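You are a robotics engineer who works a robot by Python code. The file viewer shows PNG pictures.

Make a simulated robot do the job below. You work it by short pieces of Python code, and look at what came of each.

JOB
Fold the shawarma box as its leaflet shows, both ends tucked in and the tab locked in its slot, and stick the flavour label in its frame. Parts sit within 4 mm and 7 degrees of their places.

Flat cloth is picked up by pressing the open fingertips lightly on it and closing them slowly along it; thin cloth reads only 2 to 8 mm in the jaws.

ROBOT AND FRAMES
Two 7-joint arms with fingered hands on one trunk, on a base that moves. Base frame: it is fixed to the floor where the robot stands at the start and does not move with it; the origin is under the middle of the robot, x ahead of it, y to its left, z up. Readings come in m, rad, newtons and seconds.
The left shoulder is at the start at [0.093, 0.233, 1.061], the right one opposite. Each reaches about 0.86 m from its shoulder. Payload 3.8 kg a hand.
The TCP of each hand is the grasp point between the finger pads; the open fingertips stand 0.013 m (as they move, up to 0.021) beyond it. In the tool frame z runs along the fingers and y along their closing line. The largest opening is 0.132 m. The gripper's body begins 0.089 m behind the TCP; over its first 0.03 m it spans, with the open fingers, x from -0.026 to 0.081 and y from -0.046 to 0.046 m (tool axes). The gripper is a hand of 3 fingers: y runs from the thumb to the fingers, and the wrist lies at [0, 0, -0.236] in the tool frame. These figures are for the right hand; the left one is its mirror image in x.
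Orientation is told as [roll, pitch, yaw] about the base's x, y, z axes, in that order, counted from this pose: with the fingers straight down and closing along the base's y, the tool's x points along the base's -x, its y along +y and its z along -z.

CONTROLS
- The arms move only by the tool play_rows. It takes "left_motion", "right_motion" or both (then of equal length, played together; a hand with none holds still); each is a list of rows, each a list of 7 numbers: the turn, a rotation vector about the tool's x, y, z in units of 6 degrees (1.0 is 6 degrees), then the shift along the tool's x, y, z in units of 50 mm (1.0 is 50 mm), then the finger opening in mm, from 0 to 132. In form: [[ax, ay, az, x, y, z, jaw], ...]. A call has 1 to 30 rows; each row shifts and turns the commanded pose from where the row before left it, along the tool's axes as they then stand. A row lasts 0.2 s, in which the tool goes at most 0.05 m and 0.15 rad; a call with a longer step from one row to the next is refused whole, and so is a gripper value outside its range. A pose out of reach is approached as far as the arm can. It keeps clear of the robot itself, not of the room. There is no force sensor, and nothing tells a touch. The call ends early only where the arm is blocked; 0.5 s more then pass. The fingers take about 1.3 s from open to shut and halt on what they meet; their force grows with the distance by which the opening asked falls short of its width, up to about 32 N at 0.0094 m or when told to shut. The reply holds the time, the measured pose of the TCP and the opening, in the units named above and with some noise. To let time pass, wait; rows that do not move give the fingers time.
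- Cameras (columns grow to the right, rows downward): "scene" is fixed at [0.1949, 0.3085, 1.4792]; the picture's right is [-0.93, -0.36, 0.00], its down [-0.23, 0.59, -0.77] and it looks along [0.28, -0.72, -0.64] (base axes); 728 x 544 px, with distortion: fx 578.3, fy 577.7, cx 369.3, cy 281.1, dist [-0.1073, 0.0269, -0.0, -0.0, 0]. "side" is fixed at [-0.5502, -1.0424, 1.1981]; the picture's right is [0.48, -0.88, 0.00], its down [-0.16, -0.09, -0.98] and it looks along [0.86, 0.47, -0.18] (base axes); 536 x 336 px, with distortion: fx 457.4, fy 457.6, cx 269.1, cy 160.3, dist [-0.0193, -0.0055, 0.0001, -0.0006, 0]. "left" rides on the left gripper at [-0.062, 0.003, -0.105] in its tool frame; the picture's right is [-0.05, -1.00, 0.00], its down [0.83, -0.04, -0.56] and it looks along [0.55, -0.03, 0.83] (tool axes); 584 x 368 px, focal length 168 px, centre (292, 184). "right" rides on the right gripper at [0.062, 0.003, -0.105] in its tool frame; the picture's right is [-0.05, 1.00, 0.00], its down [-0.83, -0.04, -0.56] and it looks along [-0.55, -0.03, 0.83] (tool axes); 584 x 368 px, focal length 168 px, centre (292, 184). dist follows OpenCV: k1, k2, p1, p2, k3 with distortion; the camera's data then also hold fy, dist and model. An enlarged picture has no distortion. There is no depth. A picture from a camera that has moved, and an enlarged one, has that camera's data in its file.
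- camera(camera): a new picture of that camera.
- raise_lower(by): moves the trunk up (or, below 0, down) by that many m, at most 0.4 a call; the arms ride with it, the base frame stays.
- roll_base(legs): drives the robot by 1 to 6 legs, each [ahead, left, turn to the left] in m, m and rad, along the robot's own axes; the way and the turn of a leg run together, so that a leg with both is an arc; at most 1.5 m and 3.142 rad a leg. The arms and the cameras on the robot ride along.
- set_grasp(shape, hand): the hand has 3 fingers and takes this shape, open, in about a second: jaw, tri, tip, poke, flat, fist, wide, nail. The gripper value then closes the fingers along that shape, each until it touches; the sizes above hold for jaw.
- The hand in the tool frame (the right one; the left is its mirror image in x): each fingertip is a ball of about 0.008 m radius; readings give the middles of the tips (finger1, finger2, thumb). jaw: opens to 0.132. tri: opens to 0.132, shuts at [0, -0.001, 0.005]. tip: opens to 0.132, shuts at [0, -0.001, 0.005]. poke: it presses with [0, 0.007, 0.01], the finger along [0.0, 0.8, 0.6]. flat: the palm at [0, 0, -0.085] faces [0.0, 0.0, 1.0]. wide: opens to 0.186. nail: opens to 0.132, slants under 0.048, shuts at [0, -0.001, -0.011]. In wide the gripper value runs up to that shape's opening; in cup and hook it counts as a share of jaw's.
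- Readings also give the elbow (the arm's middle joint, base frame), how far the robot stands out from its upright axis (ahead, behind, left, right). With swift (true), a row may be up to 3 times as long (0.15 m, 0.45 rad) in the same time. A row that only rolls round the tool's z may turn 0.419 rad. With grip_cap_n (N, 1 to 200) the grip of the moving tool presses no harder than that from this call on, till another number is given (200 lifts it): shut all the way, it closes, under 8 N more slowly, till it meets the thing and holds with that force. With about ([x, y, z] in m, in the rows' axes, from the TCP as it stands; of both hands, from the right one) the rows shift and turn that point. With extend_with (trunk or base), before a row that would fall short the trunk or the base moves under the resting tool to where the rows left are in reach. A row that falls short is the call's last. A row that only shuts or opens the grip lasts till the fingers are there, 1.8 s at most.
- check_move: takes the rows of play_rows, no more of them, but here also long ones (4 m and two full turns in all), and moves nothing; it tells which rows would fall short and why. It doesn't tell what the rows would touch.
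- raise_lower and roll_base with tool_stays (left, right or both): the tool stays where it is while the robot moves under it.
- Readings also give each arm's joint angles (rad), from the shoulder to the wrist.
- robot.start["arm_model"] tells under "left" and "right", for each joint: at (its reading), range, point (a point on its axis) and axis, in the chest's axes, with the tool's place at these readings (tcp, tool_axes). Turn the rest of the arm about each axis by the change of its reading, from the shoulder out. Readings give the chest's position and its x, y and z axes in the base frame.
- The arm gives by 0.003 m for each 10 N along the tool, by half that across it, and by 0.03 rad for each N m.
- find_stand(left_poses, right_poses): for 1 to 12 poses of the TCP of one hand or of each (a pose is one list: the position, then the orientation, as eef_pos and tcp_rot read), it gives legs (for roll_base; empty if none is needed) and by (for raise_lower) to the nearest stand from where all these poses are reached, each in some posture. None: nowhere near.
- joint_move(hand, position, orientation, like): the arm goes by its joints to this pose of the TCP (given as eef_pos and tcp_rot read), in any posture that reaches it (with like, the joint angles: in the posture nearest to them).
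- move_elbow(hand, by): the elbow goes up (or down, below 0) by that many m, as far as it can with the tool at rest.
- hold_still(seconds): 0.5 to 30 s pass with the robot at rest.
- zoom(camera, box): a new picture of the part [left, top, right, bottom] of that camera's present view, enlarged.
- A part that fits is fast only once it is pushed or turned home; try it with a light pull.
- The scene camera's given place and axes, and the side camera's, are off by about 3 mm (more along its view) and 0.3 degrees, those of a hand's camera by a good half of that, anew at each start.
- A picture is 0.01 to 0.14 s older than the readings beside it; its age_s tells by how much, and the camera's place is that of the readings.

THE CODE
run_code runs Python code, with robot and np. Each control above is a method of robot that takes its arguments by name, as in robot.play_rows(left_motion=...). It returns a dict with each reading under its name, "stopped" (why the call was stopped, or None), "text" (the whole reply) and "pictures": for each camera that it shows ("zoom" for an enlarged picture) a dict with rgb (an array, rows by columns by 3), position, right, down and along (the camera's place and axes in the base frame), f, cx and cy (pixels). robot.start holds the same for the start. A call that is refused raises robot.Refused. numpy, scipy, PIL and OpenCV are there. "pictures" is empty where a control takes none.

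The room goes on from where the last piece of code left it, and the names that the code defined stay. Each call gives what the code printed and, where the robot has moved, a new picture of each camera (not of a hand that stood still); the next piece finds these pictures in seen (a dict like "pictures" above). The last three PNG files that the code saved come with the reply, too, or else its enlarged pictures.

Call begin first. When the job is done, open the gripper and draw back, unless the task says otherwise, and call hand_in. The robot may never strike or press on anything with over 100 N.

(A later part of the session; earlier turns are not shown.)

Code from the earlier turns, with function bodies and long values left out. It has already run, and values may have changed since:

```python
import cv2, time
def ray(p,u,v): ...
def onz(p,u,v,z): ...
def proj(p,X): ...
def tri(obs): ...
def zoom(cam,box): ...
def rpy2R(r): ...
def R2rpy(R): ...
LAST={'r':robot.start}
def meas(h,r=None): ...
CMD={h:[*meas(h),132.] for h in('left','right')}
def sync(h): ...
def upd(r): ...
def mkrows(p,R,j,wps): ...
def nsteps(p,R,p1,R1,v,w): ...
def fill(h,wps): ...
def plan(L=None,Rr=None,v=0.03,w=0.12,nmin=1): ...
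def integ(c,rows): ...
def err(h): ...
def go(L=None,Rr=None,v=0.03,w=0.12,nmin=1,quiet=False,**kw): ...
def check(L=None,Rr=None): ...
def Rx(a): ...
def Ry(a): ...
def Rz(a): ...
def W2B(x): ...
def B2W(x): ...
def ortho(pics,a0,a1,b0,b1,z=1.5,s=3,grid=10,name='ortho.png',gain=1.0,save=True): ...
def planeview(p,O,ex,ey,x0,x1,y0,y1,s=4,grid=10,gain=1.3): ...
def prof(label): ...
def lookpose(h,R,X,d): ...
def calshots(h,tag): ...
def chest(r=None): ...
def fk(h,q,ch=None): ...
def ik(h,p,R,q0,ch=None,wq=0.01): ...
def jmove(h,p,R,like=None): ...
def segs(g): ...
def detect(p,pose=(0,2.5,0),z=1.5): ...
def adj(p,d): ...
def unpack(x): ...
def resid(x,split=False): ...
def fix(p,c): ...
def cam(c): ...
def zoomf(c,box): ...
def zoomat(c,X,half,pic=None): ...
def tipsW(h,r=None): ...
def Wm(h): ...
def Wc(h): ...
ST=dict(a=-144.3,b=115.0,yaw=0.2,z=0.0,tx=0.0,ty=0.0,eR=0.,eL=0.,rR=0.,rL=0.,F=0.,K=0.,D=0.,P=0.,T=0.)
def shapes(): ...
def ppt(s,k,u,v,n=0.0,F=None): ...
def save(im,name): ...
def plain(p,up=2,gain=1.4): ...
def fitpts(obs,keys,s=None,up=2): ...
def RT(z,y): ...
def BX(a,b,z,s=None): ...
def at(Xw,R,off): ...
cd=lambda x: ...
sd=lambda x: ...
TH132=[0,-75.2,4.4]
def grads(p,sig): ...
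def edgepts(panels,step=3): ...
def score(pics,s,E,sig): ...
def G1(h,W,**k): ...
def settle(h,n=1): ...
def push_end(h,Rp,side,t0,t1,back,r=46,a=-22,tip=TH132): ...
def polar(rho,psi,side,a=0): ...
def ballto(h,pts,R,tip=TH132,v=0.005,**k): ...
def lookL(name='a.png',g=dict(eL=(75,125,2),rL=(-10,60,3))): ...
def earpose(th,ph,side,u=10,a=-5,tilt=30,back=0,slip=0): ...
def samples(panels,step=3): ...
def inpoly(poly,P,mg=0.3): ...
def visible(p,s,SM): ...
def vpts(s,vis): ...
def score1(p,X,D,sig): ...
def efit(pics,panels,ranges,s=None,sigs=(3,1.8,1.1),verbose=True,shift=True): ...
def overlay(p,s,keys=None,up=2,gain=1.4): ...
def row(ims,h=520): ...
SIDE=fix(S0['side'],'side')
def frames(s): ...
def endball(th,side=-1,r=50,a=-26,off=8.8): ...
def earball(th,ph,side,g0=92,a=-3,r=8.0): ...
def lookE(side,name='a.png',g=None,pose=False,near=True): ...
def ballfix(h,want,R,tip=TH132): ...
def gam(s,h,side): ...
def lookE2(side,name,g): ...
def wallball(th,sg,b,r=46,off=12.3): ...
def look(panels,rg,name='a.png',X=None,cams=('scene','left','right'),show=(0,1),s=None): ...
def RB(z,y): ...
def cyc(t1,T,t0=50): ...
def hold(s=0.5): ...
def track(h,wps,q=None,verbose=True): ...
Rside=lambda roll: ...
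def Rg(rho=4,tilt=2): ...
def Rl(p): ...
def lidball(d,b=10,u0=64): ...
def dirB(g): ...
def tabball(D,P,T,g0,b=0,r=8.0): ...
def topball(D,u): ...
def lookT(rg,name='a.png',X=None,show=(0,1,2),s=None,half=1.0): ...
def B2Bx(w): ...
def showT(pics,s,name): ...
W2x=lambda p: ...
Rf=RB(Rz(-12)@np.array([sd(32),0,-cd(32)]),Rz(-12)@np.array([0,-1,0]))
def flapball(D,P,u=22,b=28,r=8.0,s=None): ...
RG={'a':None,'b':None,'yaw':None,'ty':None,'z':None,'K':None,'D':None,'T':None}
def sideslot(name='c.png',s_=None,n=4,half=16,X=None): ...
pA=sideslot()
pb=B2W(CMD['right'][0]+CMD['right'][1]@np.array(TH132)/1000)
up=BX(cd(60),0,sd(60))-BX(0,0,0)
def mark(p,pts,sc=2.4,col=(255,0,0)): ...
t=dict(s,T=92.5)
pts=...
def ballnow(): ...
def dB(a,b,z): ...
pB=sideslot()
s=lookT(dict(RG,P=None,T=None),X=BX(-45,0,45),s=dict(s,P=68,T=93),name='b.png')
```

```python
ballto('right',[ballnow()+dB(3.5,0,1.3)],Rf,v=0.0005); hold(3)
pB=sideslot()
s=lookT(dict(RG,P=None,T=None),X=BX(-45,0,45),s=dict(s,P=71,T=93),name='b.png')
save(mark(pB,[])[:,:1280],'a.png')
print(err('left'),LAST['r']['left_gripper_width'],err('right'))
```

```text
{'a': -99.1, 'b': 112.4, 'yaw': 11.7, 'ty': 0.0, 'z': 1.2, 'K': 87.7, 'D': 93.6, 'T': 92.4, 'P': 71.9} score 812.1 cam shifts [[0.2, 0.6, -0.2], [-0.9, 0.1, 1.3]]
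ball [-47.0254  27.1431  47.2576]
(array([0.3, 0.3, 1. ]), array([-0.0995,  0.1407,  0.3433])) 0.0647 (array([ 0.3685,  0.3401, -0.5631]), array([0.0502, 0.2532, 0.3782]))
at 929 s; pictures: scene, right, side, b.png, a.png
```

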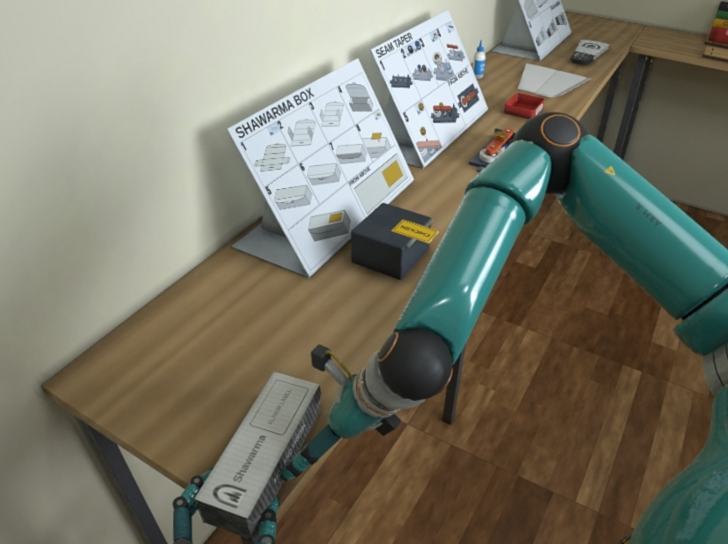

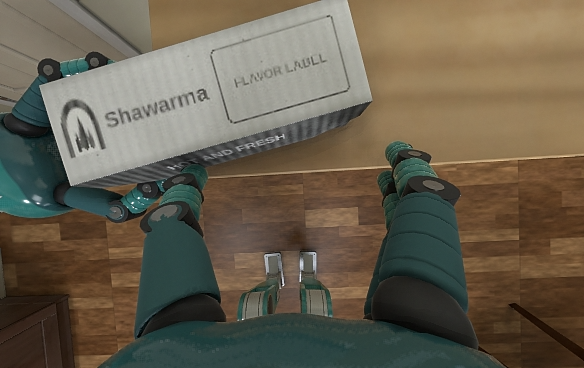

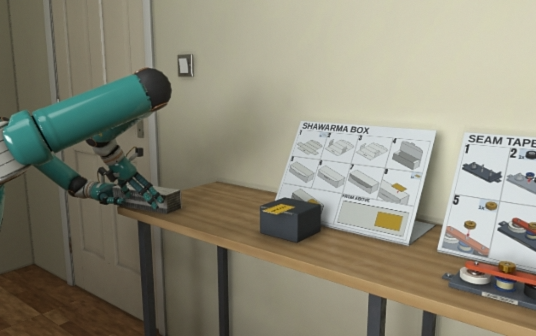

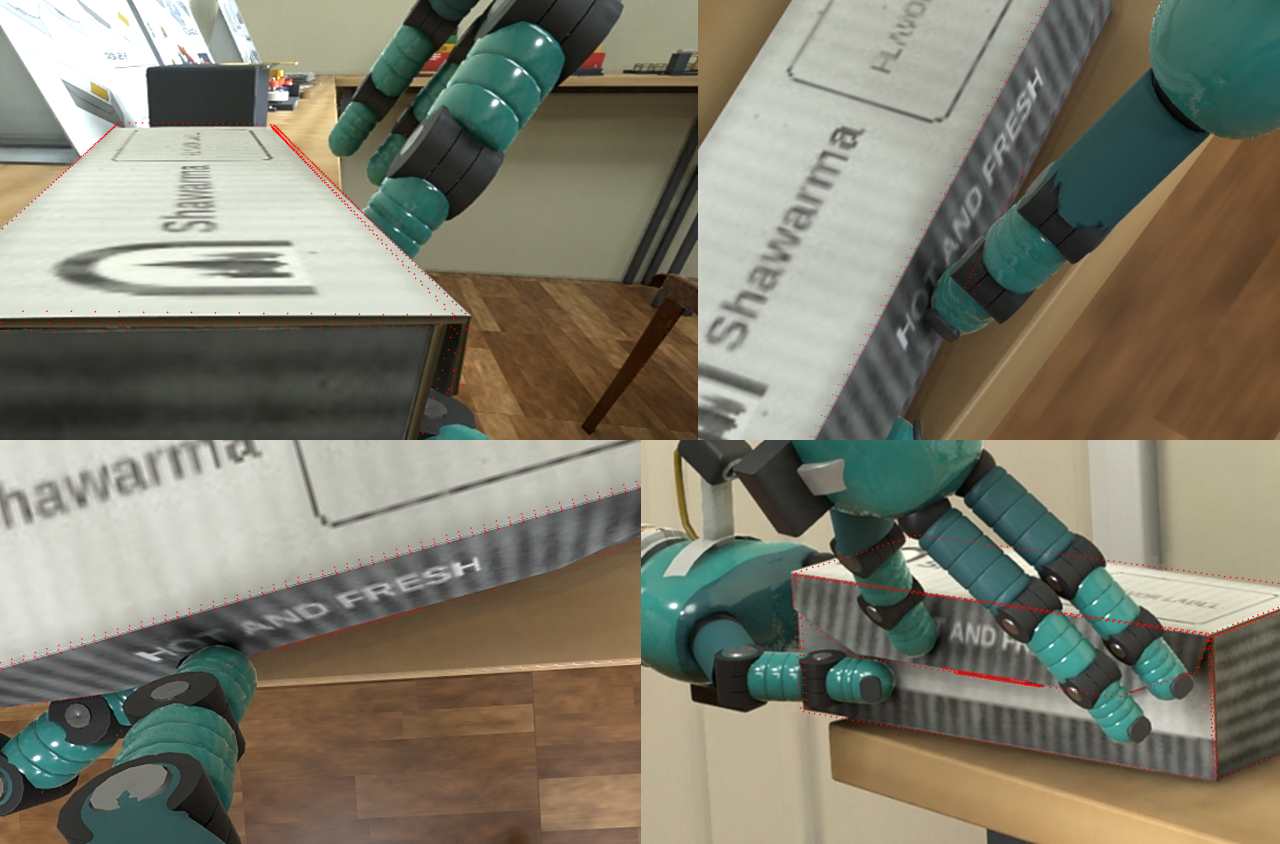

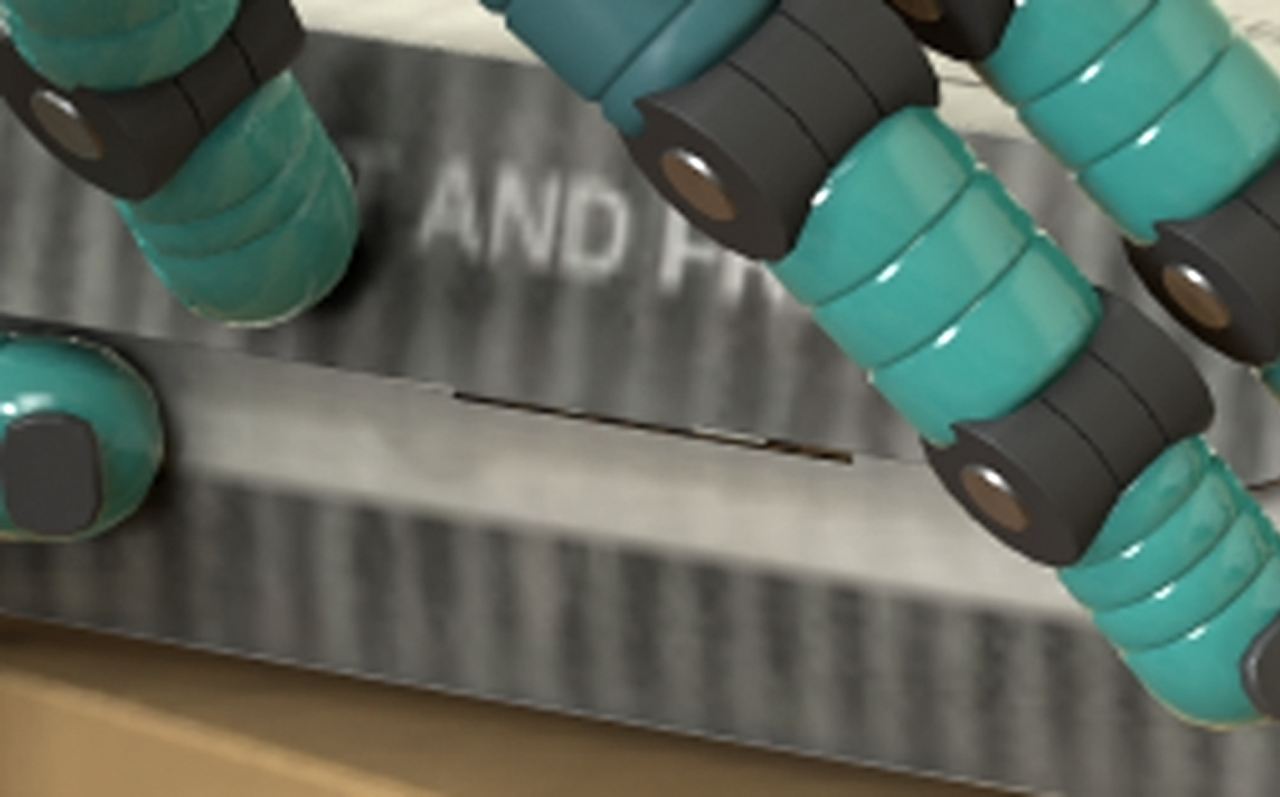

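```python
ballto('right',[ballnow()+dB(2.5,0,-2.5),ballnow()+dB(4.0,0,-5.0)],Rf,v=0.0006); hold(3)
pB=sideslot()
s=lookT(dict(RG,P=(74,94,2),T=None),X=BX(-45,0,45),s=dict(s,P=85,T=93),name='b.png')
save(mark(pB,[])[:,:1280],'a.png')
print(err('left'),LAST['r']['left_gripper_width'],err('right'),W2x(ballnow()))
```

```text
{'a': -98.7, 'b': 113.4, 'yaw': 12.0, 'ty': 0.1, 'z': 0.1, 'K': 87.8, 'D': 93.6, 'T': 94.3, 'P': 81.1} score 921.0 cam shifts [[-0.5, 1.8, -0.7], [-0.1, 0.0, -0.2]]
ball [-45.0672  26.2696  42.7248]
(array([-0.3,  1.3,  0. ]), array([-0.0202,  0.122 ,  0.4028])) 0.0648 (array([-1.0313, -0.6009, -1.1631]), array([0.3845, 0.1865, 0.4754])) [-42.8  28.   43.5]
at 934 s; pictures: scene, right, side, b.png, a.png
```

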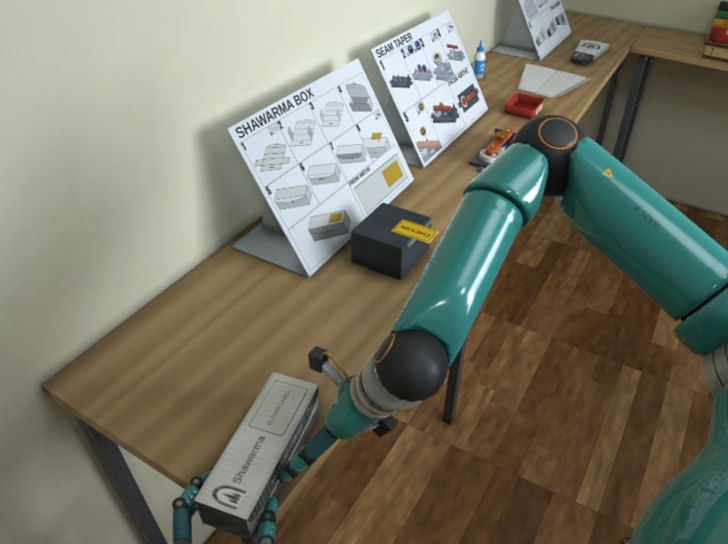

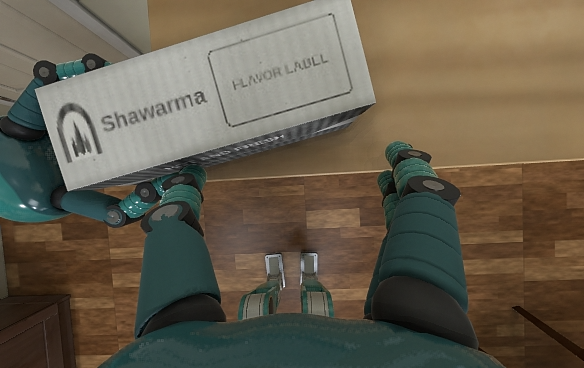

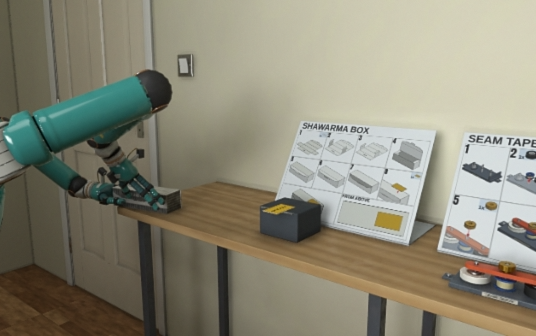

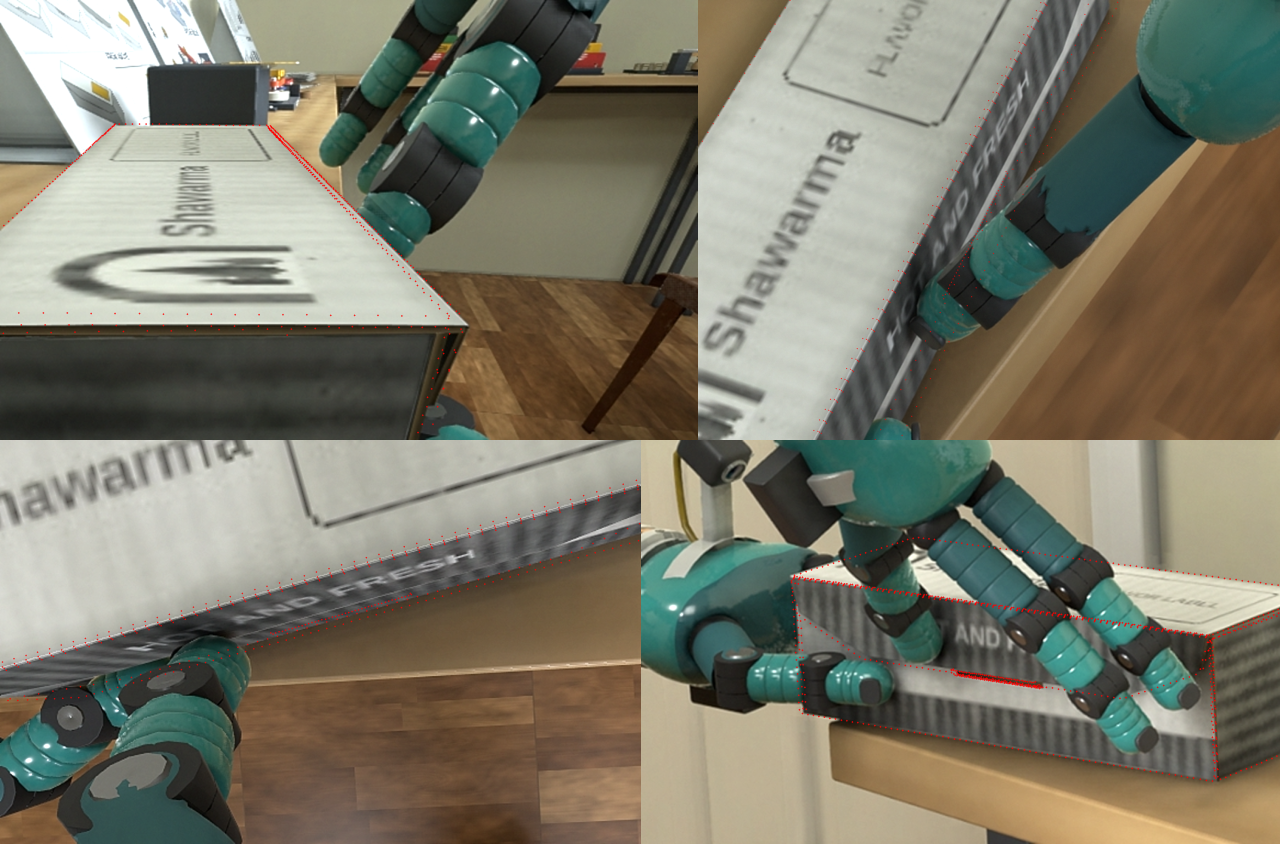

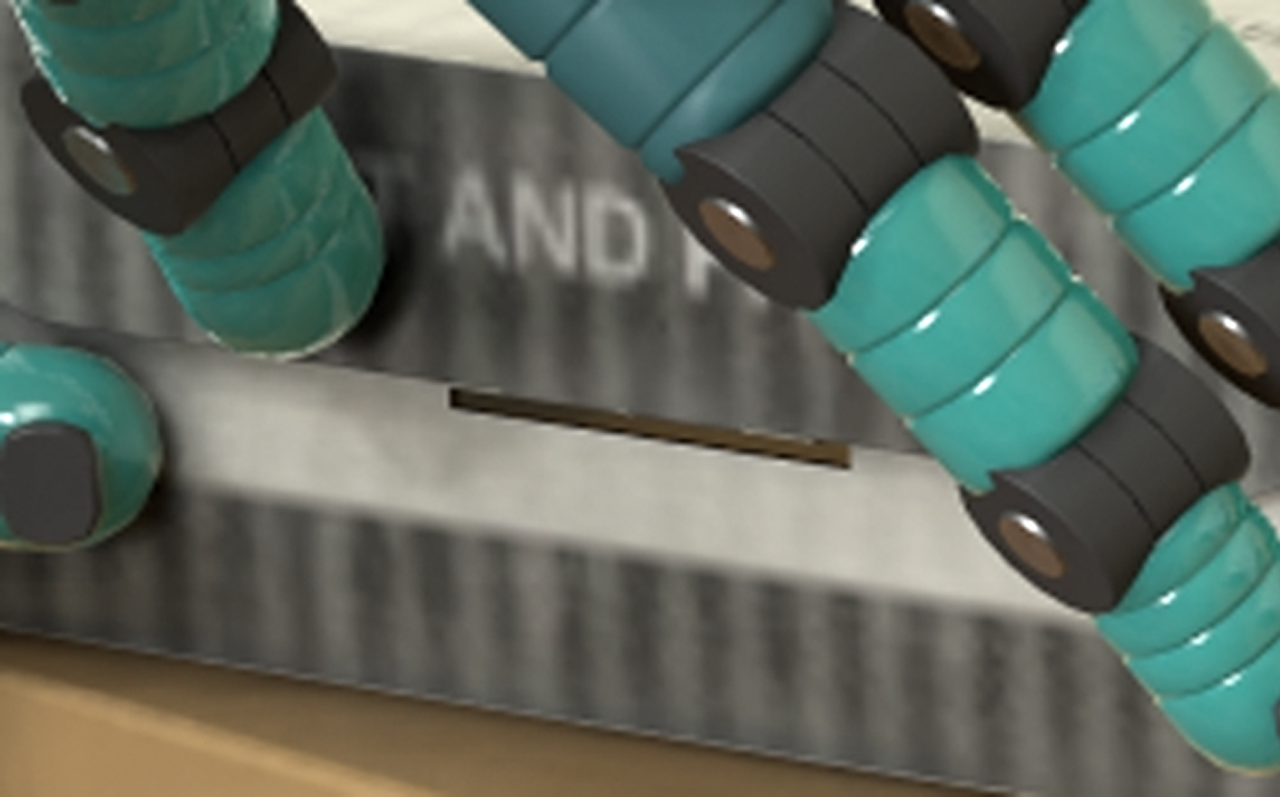

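```python
ballto('right',[ballnow()+dB(2.3,0,-2.5)],Rf,v=0.0006); hold(3)
pB=sideslot()
s=lookT(dict(RG,P=(80,96,1.5),T=None),X=BX(-45,0,45),s=dict(s,P=88,T=93),name='b.png')
pl=zoomat('left',W2B(BX(-36,106,42)),48)
save(row([pB['rgb'],pl['rgb']],398),'a.png')
print(err('left'),LAST['r']['left_gripper_width'],err('right'),W2x(ballnow()))
```

```text
{'a': -96.3, 'b': 115.6, 'yaw': 12.2, 'ty': -0.7, 'z': -0.1, 'K': 87.5, 'D': 93.7, 'T': 93.4, 'P': 80.8} score 947.5 cam shifts [[0.5, 1.4, -0.9], [-1.3, -1.1, 0.6]]
ball [-42.9897  29.5108  40.3315]
(array([0.1, 1.5, 0.1]), array([-0.0239,  0.1198,  0.5172])) 0.0649 (array([-1.0312,  2.0755, -2.1631]), array([0.4685, 0.1118, 0.6507])) [-40.5  28.   41. ]
at 939 s; pictures: scene, side, b.png, a.png
```

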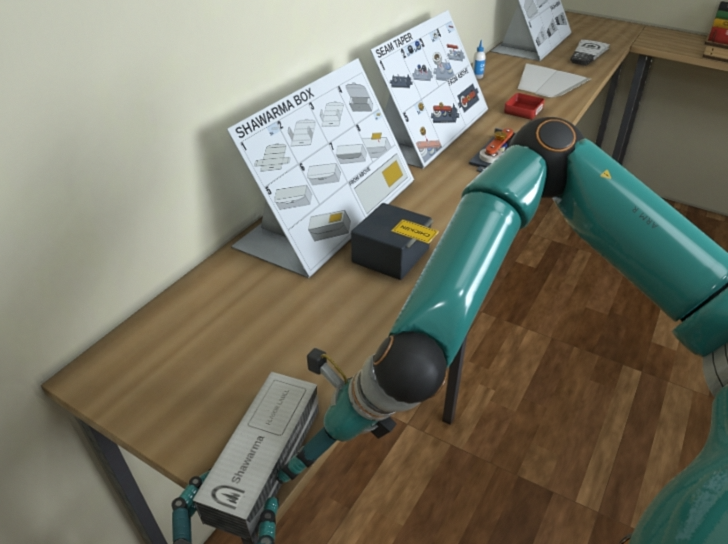

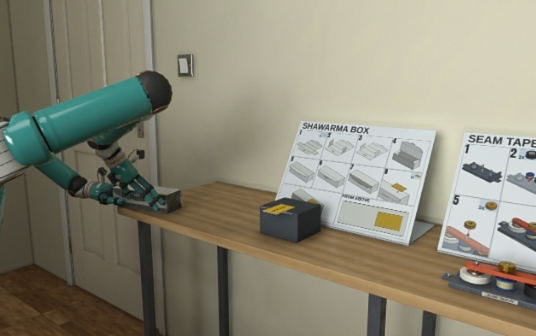

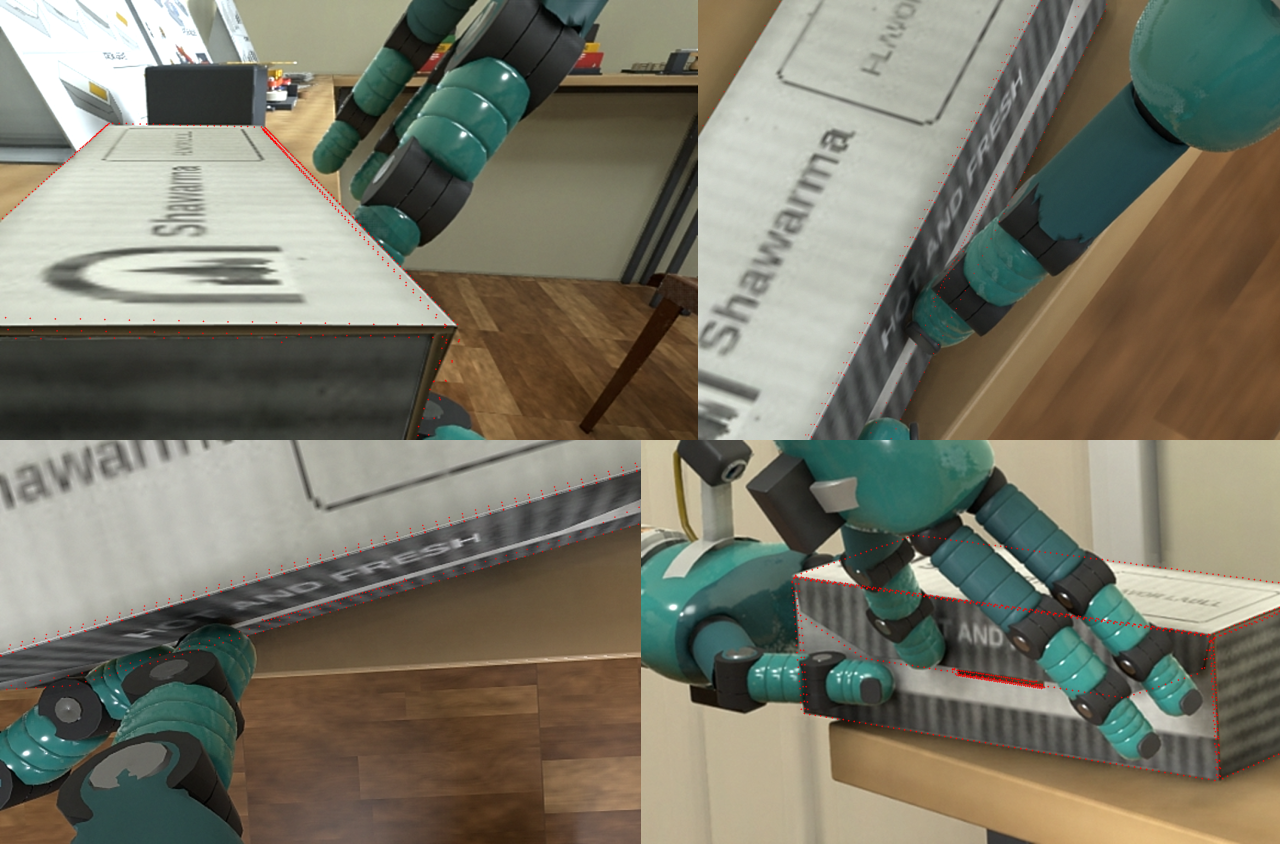

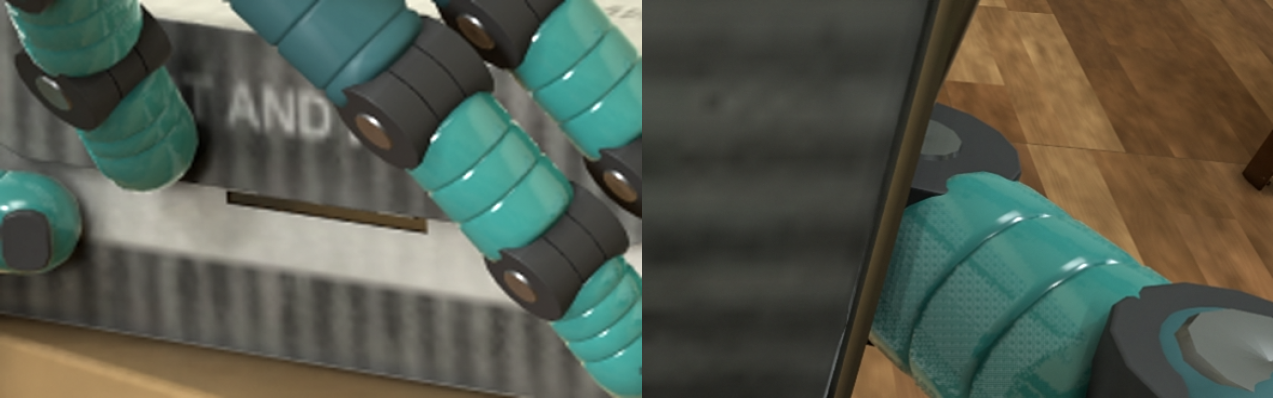

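```python
def corner(): 
    p=zoomat('left',W2B(BX(-32,106,54)),40); return dict(p,rgb=np.clip(p['rgb']*1.5,0,255).astype(np.uint8))
c0=corner()
hold(45)
c1=corner(); pB=sideslot()
save(np.vstack([row([c0['rgb'],c1['rgb']],400)[:,:1260],row([pB['rgb'],pB['rgb']],400)[:,:1260]]),'a.png')
print(err('left'),LAST['r']['left_gripper_width'],err('right'),LAST['r']['left_fingertips'])
```

```text
(array([-0.1,  1.8,  0.4]), array([-0.0643,  0.1621,  0.3449])) 0.0648 (array([-1.9312,  1.3755, -3.0631]), array([0.109 , 0.3   , 0.4657])) [[-0.0121, 0.0443, 0.0051], [0.012, 0.0425, 0.0049], [0.0001, -0.0395, 0.0039]]
at 984 s; pictures: scene, side, a.png
```

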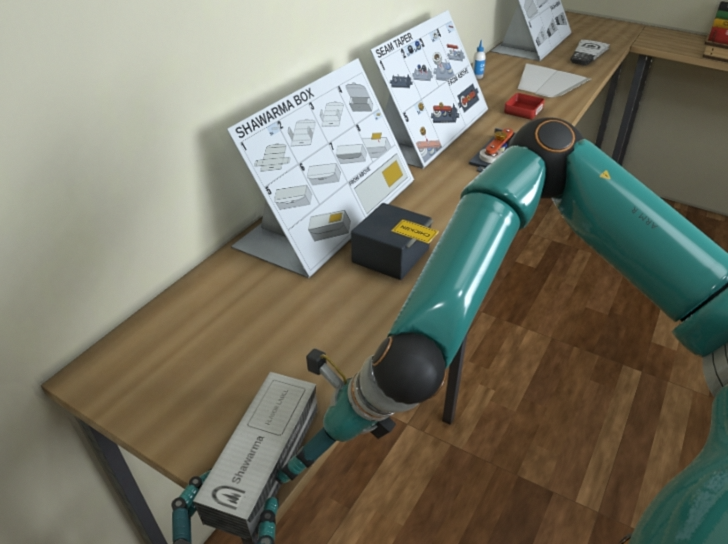

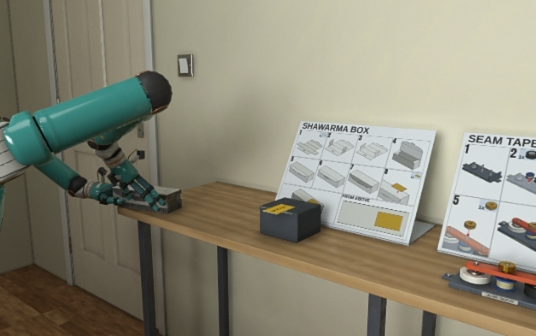

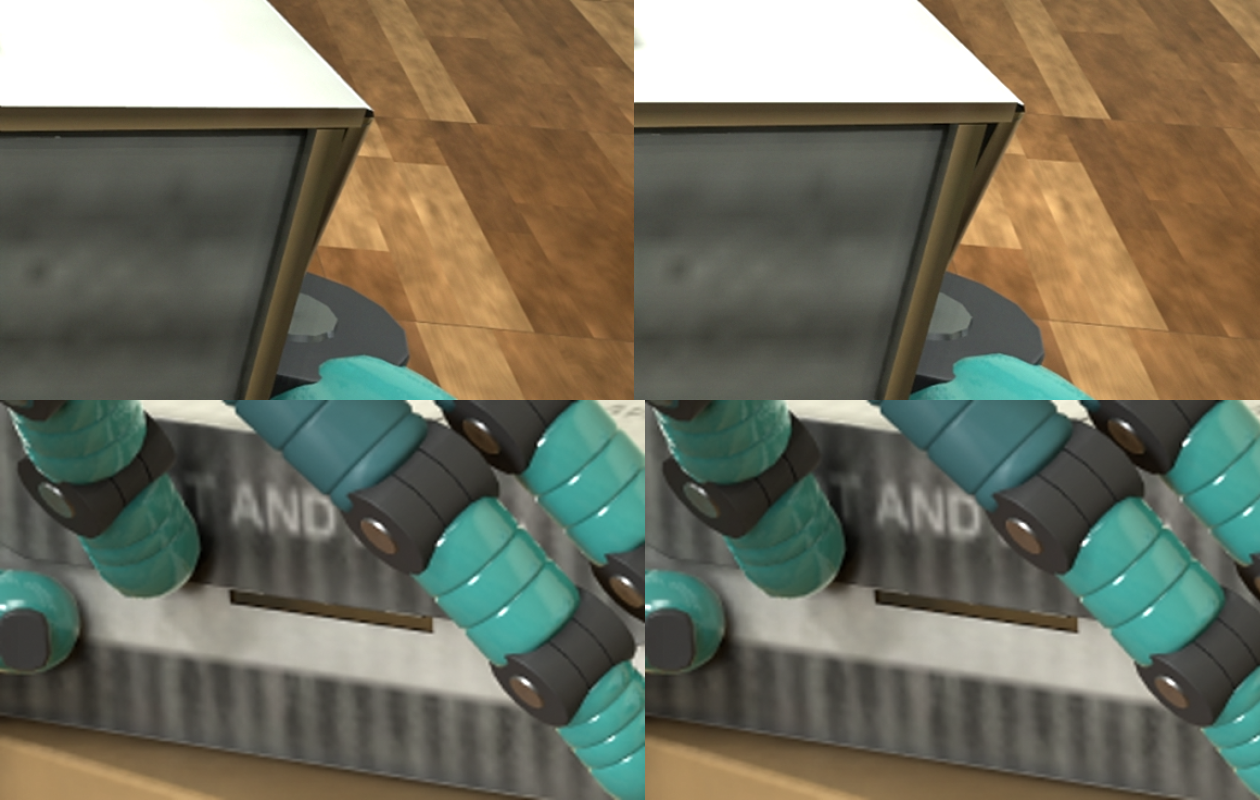

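```python
cs=[];ss=[]
for d in (4,3,5):
    ballto('right',[ballnow()+dB(-d,0,0)],Rf,v=0.0006); hold(2)
    cs.append(corner()['rgb']); ss.append(sideslot()['rgb'])
save(np.vstack([row(cs,268)[:,:1270],row(ss,268)[:,:1270]]),'a.png')
print(err('left'),LAST['r']['left_gripper_width'],err('right'),W2x(ballnow()))
```

```text
(array([-0.9,  1.2,  1.2]), array([-0.0585,  0.0318, -0.0013])) 0.0646 (array([-0.3318,  1.6985, -1.8631]), array([ 0.1962, -0.0106, -0.188 ])) [-52.5  28.   41. ]
at 995 s; pictures: scene, right, side, a.png
```

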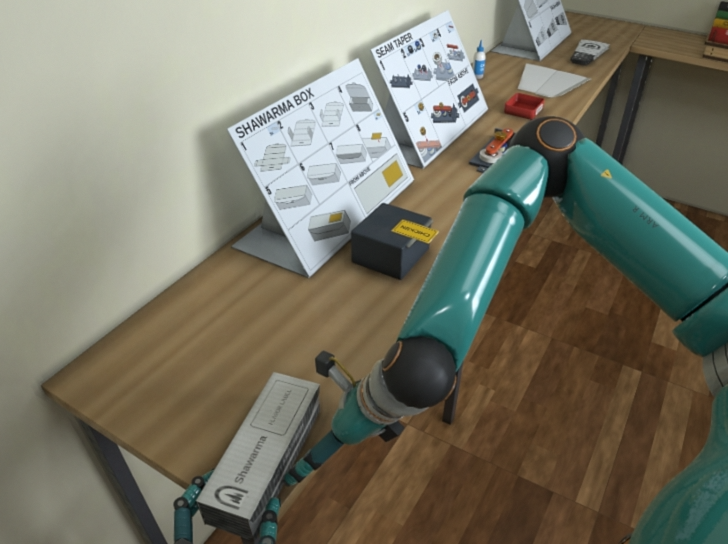

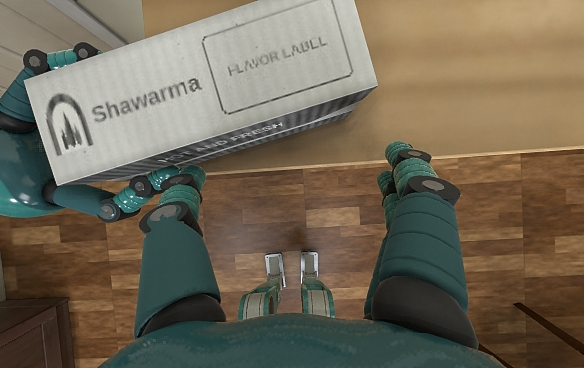

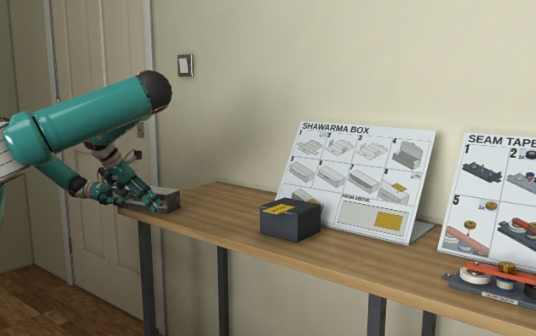

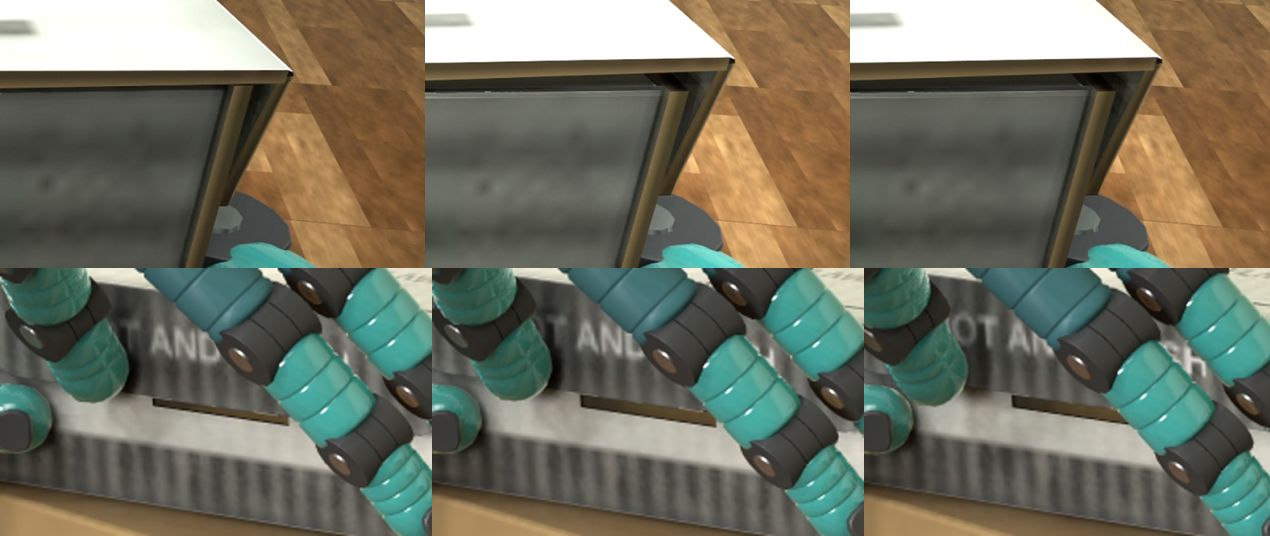

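```python
ballto('right',[ballnow()+dB(-25,0,10),BX(-110,-30,90)],Rf,v=0.012); hold(5)
s=lookT(dict(RG,P=(80,96,1.5),T=None,F=None,eR=None,eL=None),X=BX(-35,0,40),s=dict(s,P=90,T=93,D=90,K=90,ty=0,z=0,a=-100,yaw=11.3),name='b.png',half=1.3)
save(row([corner()['rgb'],sideslot()['rgb']],398),'a.png')
```

```text
{'a': -99.0, 'b': 114.5, 'yaw': 11.9, 'ty': -0.5, 'z': -0.1, 'K': 90.2, 'D': 89.5, 'T': 95.5, 'P': 89.4, 'F': 88.6, 'eR': 88.3, 'eL': 92.1} score 1431.5 cam shifts [[-0.1, 0.2, -0.2], [-0.2, 0.3, -0.9]]
ball [-108.5     -27.042    89.1971]
at 1003 s; pictures: scene, right, side, b.png, a.png
```

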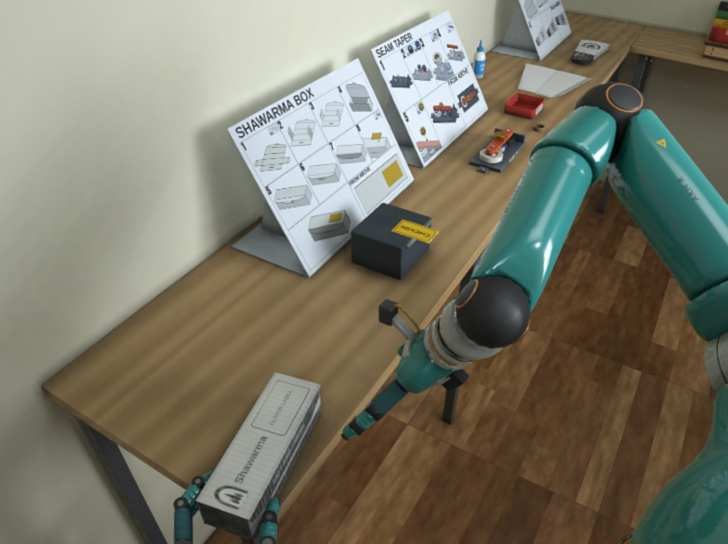

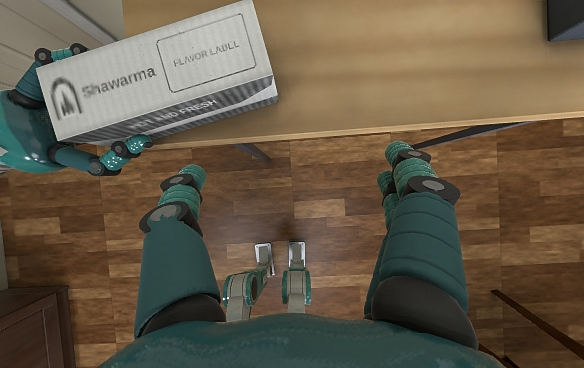

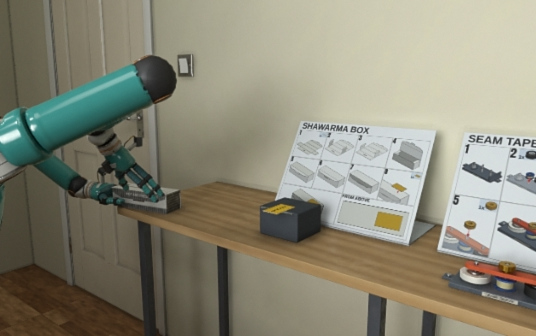

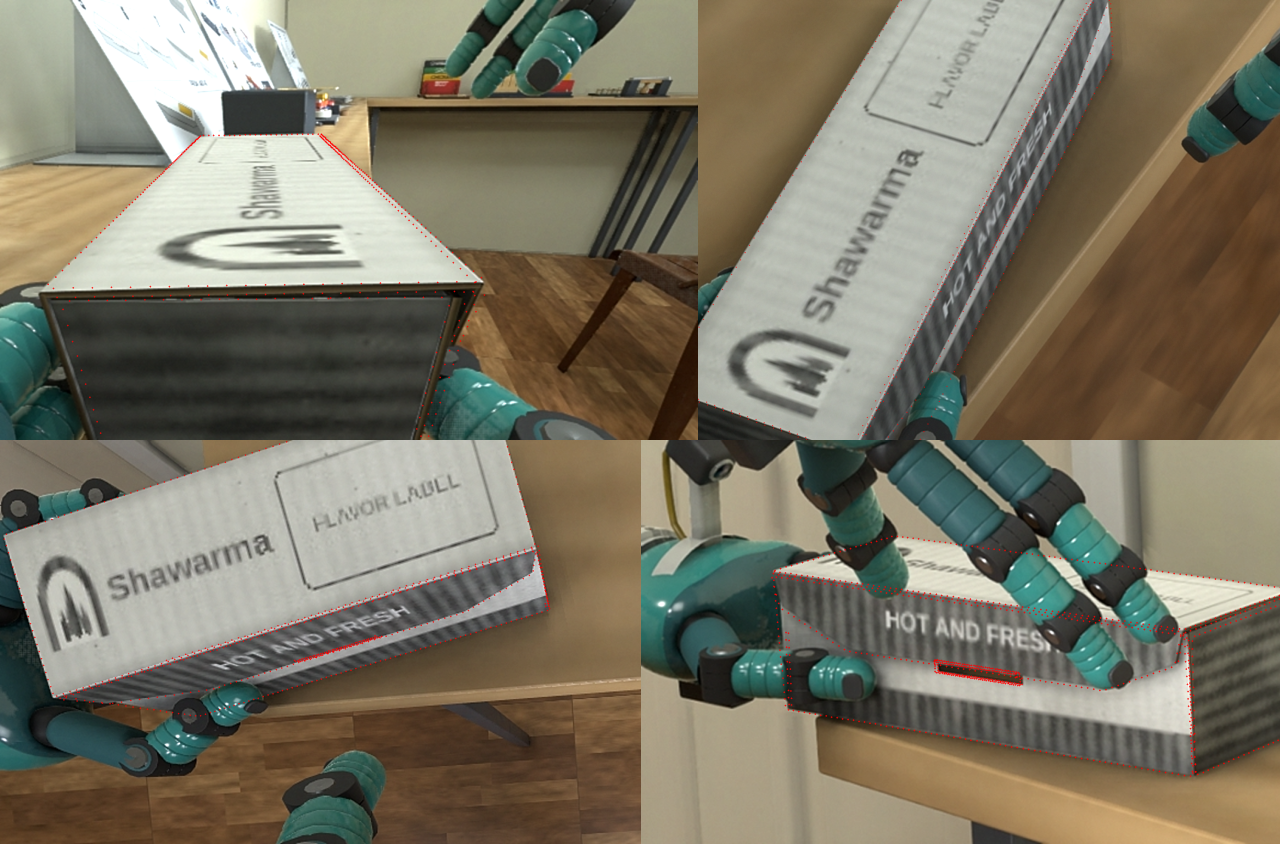

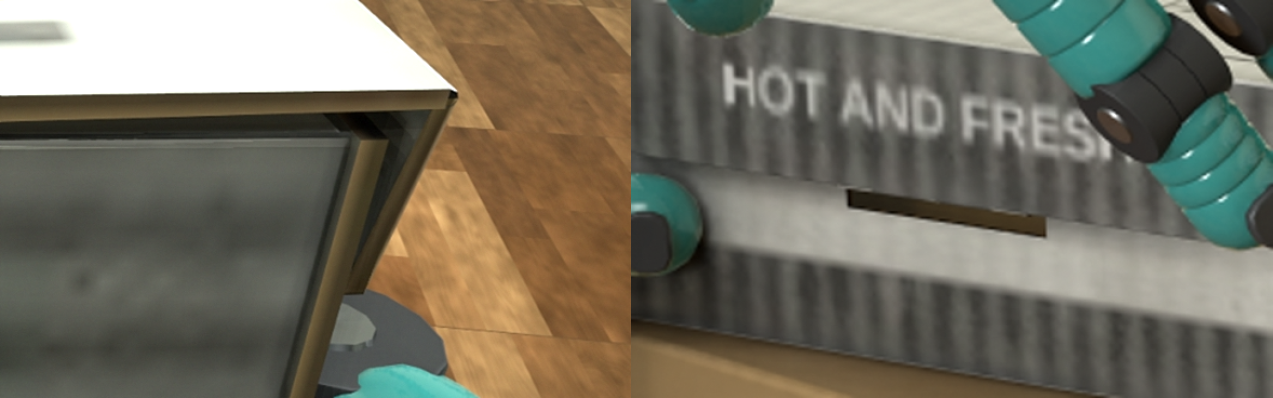

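```python
ST.update(s,ty=0,z=0,F=90,eR=90,eL=90,T=92)
hold(); sync('left')
G1('left',[(None,None,66),(None,None,70),(None,None,74),(None,None,78),(None,None,84)],nmin=3,grip_cap_n=14)
hold(3)
s=lookT(dict(RG,P=None,T=None,F=None,eR=None,eL=None),X=BX(-35,0,40),s=dict(ST),name='b.png',half=1.3)
pl=zoomat('left',W2B(BX(0,106,35)),130)
save(np.vstack([row([corner()['rgb'],sideslot()['rgb']],398)[:,:1260],row([np.clip(pl['rgb']*1.4,0,255).astype(np.uint8)]*2,398)[:,:1260]]),'a.png')
```

```text
left t 1007.3 pos [0.4735 0.0183 0.8234] err mm [-0.4 -0.5  0.2] deg [-0.   0.   0.1] w 0.0824
{'a': -99.7, 'b': 114.0, 'yaw': 12.2, 'ty': 0.4, 'z': -0.1, 'K': 90.3, 'D': 89.9, 'T': 93.9, 'P': 89.3, 'F': 88.3, 'eR': 91.7, 'eL': 91.8} score 1481.8 cam shifts [[-2.0, -0.7, 1.4], [-0.3, -0.1, -0.5]]
ball [-110.4447  -24.3216   89.1971]
at 1010 s; pictures: scene, left, side, b.png, a.png
```

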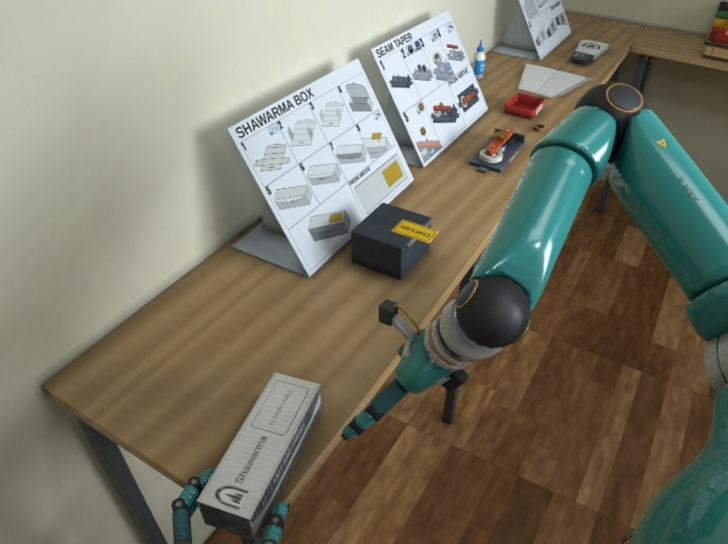

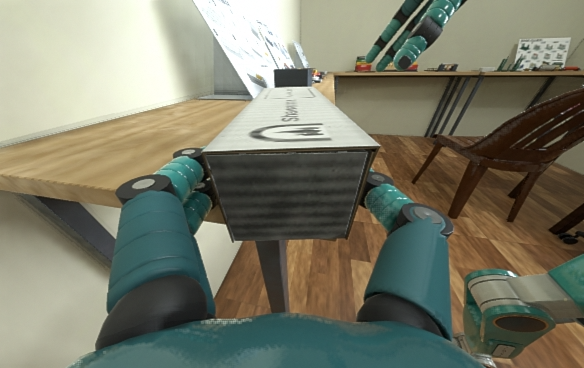

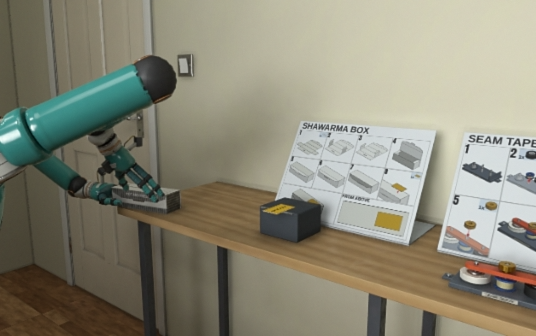

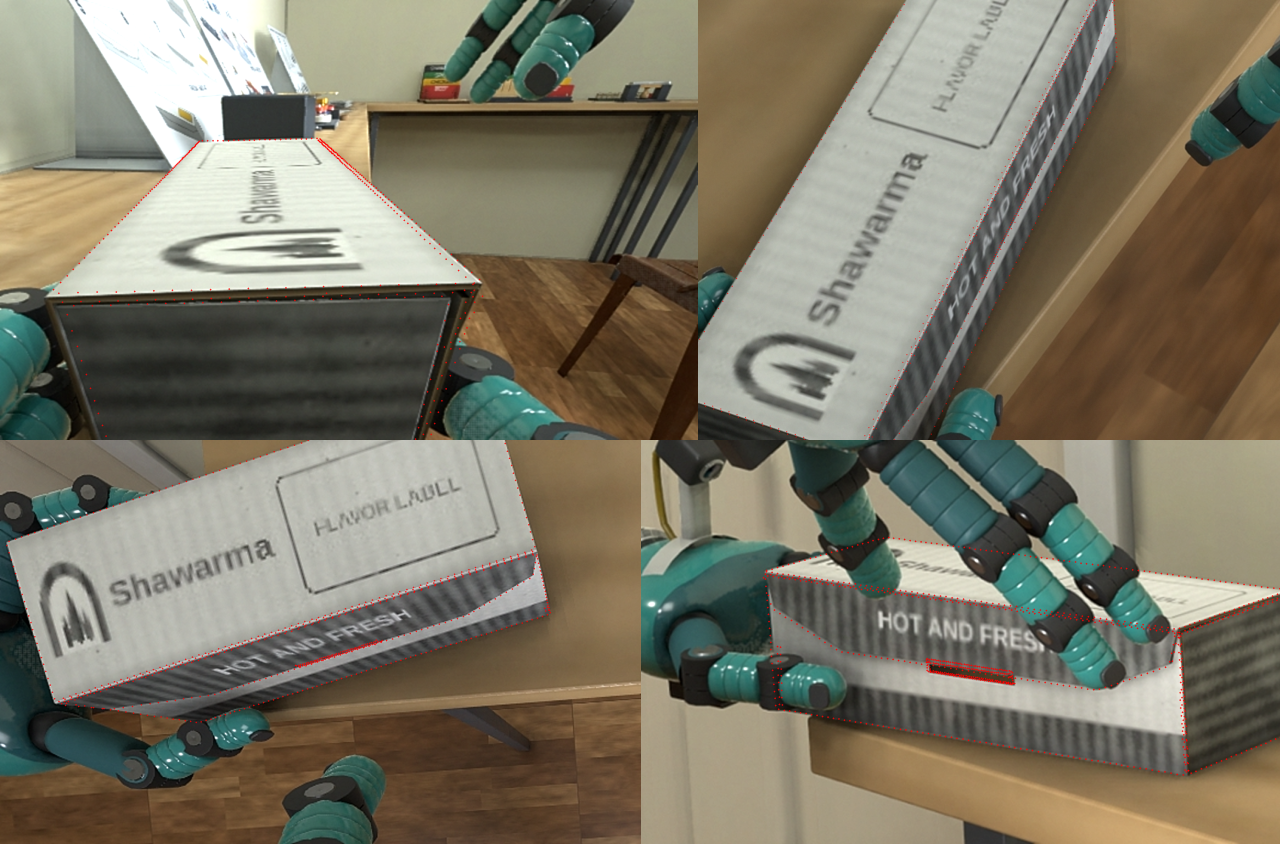

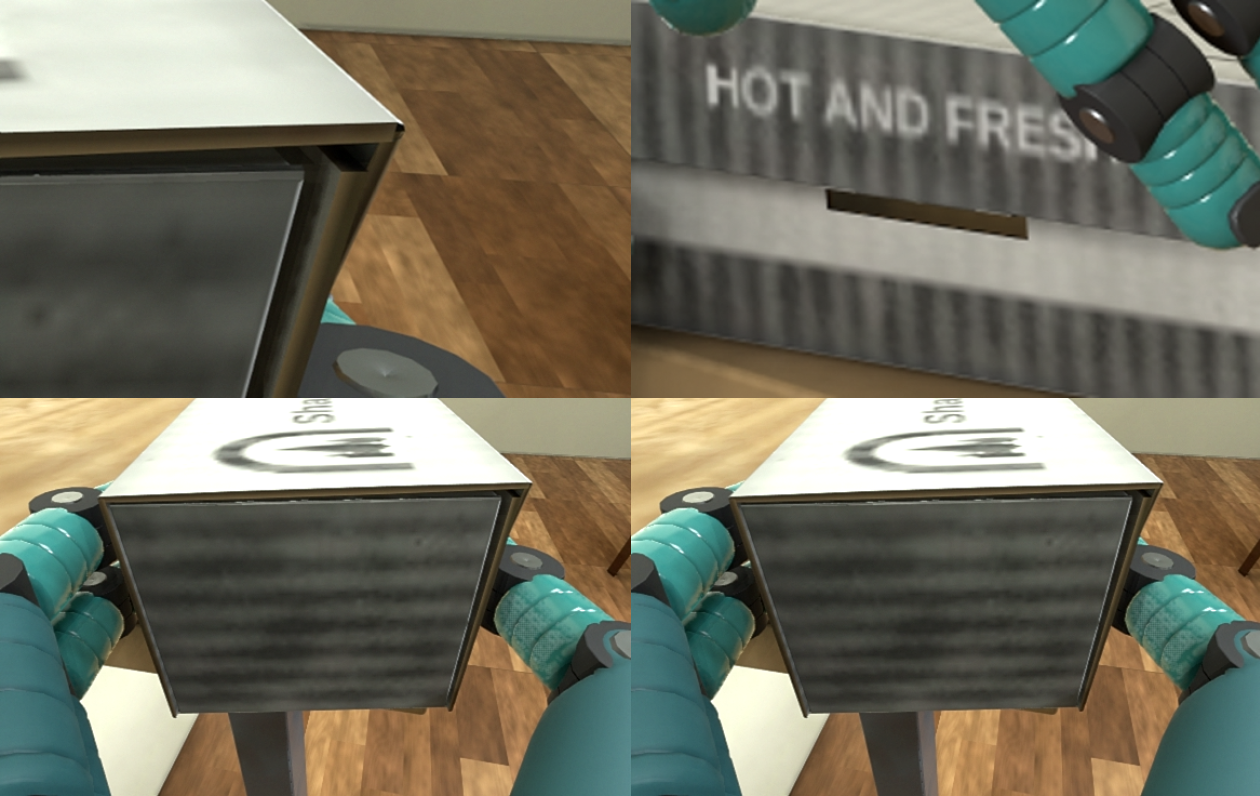

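```python
ST.update(s,ty=0,z=0,eR=90,eL=90,T=92)
G1('left',[(None,None,110)],nmin=3,quiet=True)
p,R,_=CMD['left']
d=lambda a,b,z: W2B(dB(a,b,z))-W2B(np.zeros(3))
G1('left',[(p+d(0,40,4),R),(p+d(0,85,10),R),(p+d(0,100,110),R)],v=0.015)
z1=zoomf('side',[285,120,435,240]); z2=zoomf('scene',[345,195,445,280]); z3=zoomf('side',[250,190,330,245]); z4=zoomf('side',[350,160,430,235])
save(np.vstack([row([z1['rgb'],z2['rgb']],480)[:,:1150],row([z3['rgb'],z4['rgb']],460)[:,:1150]]),'a.png')
```

```text
left t 1015.4 pos [0.4699 0.1186 0.932 ] err mm [-0.1 -0.1 -1.2] deg [0. 0. 0.] w 0.1096
at 1015 s; pictures: scene, left, side, a.png
```

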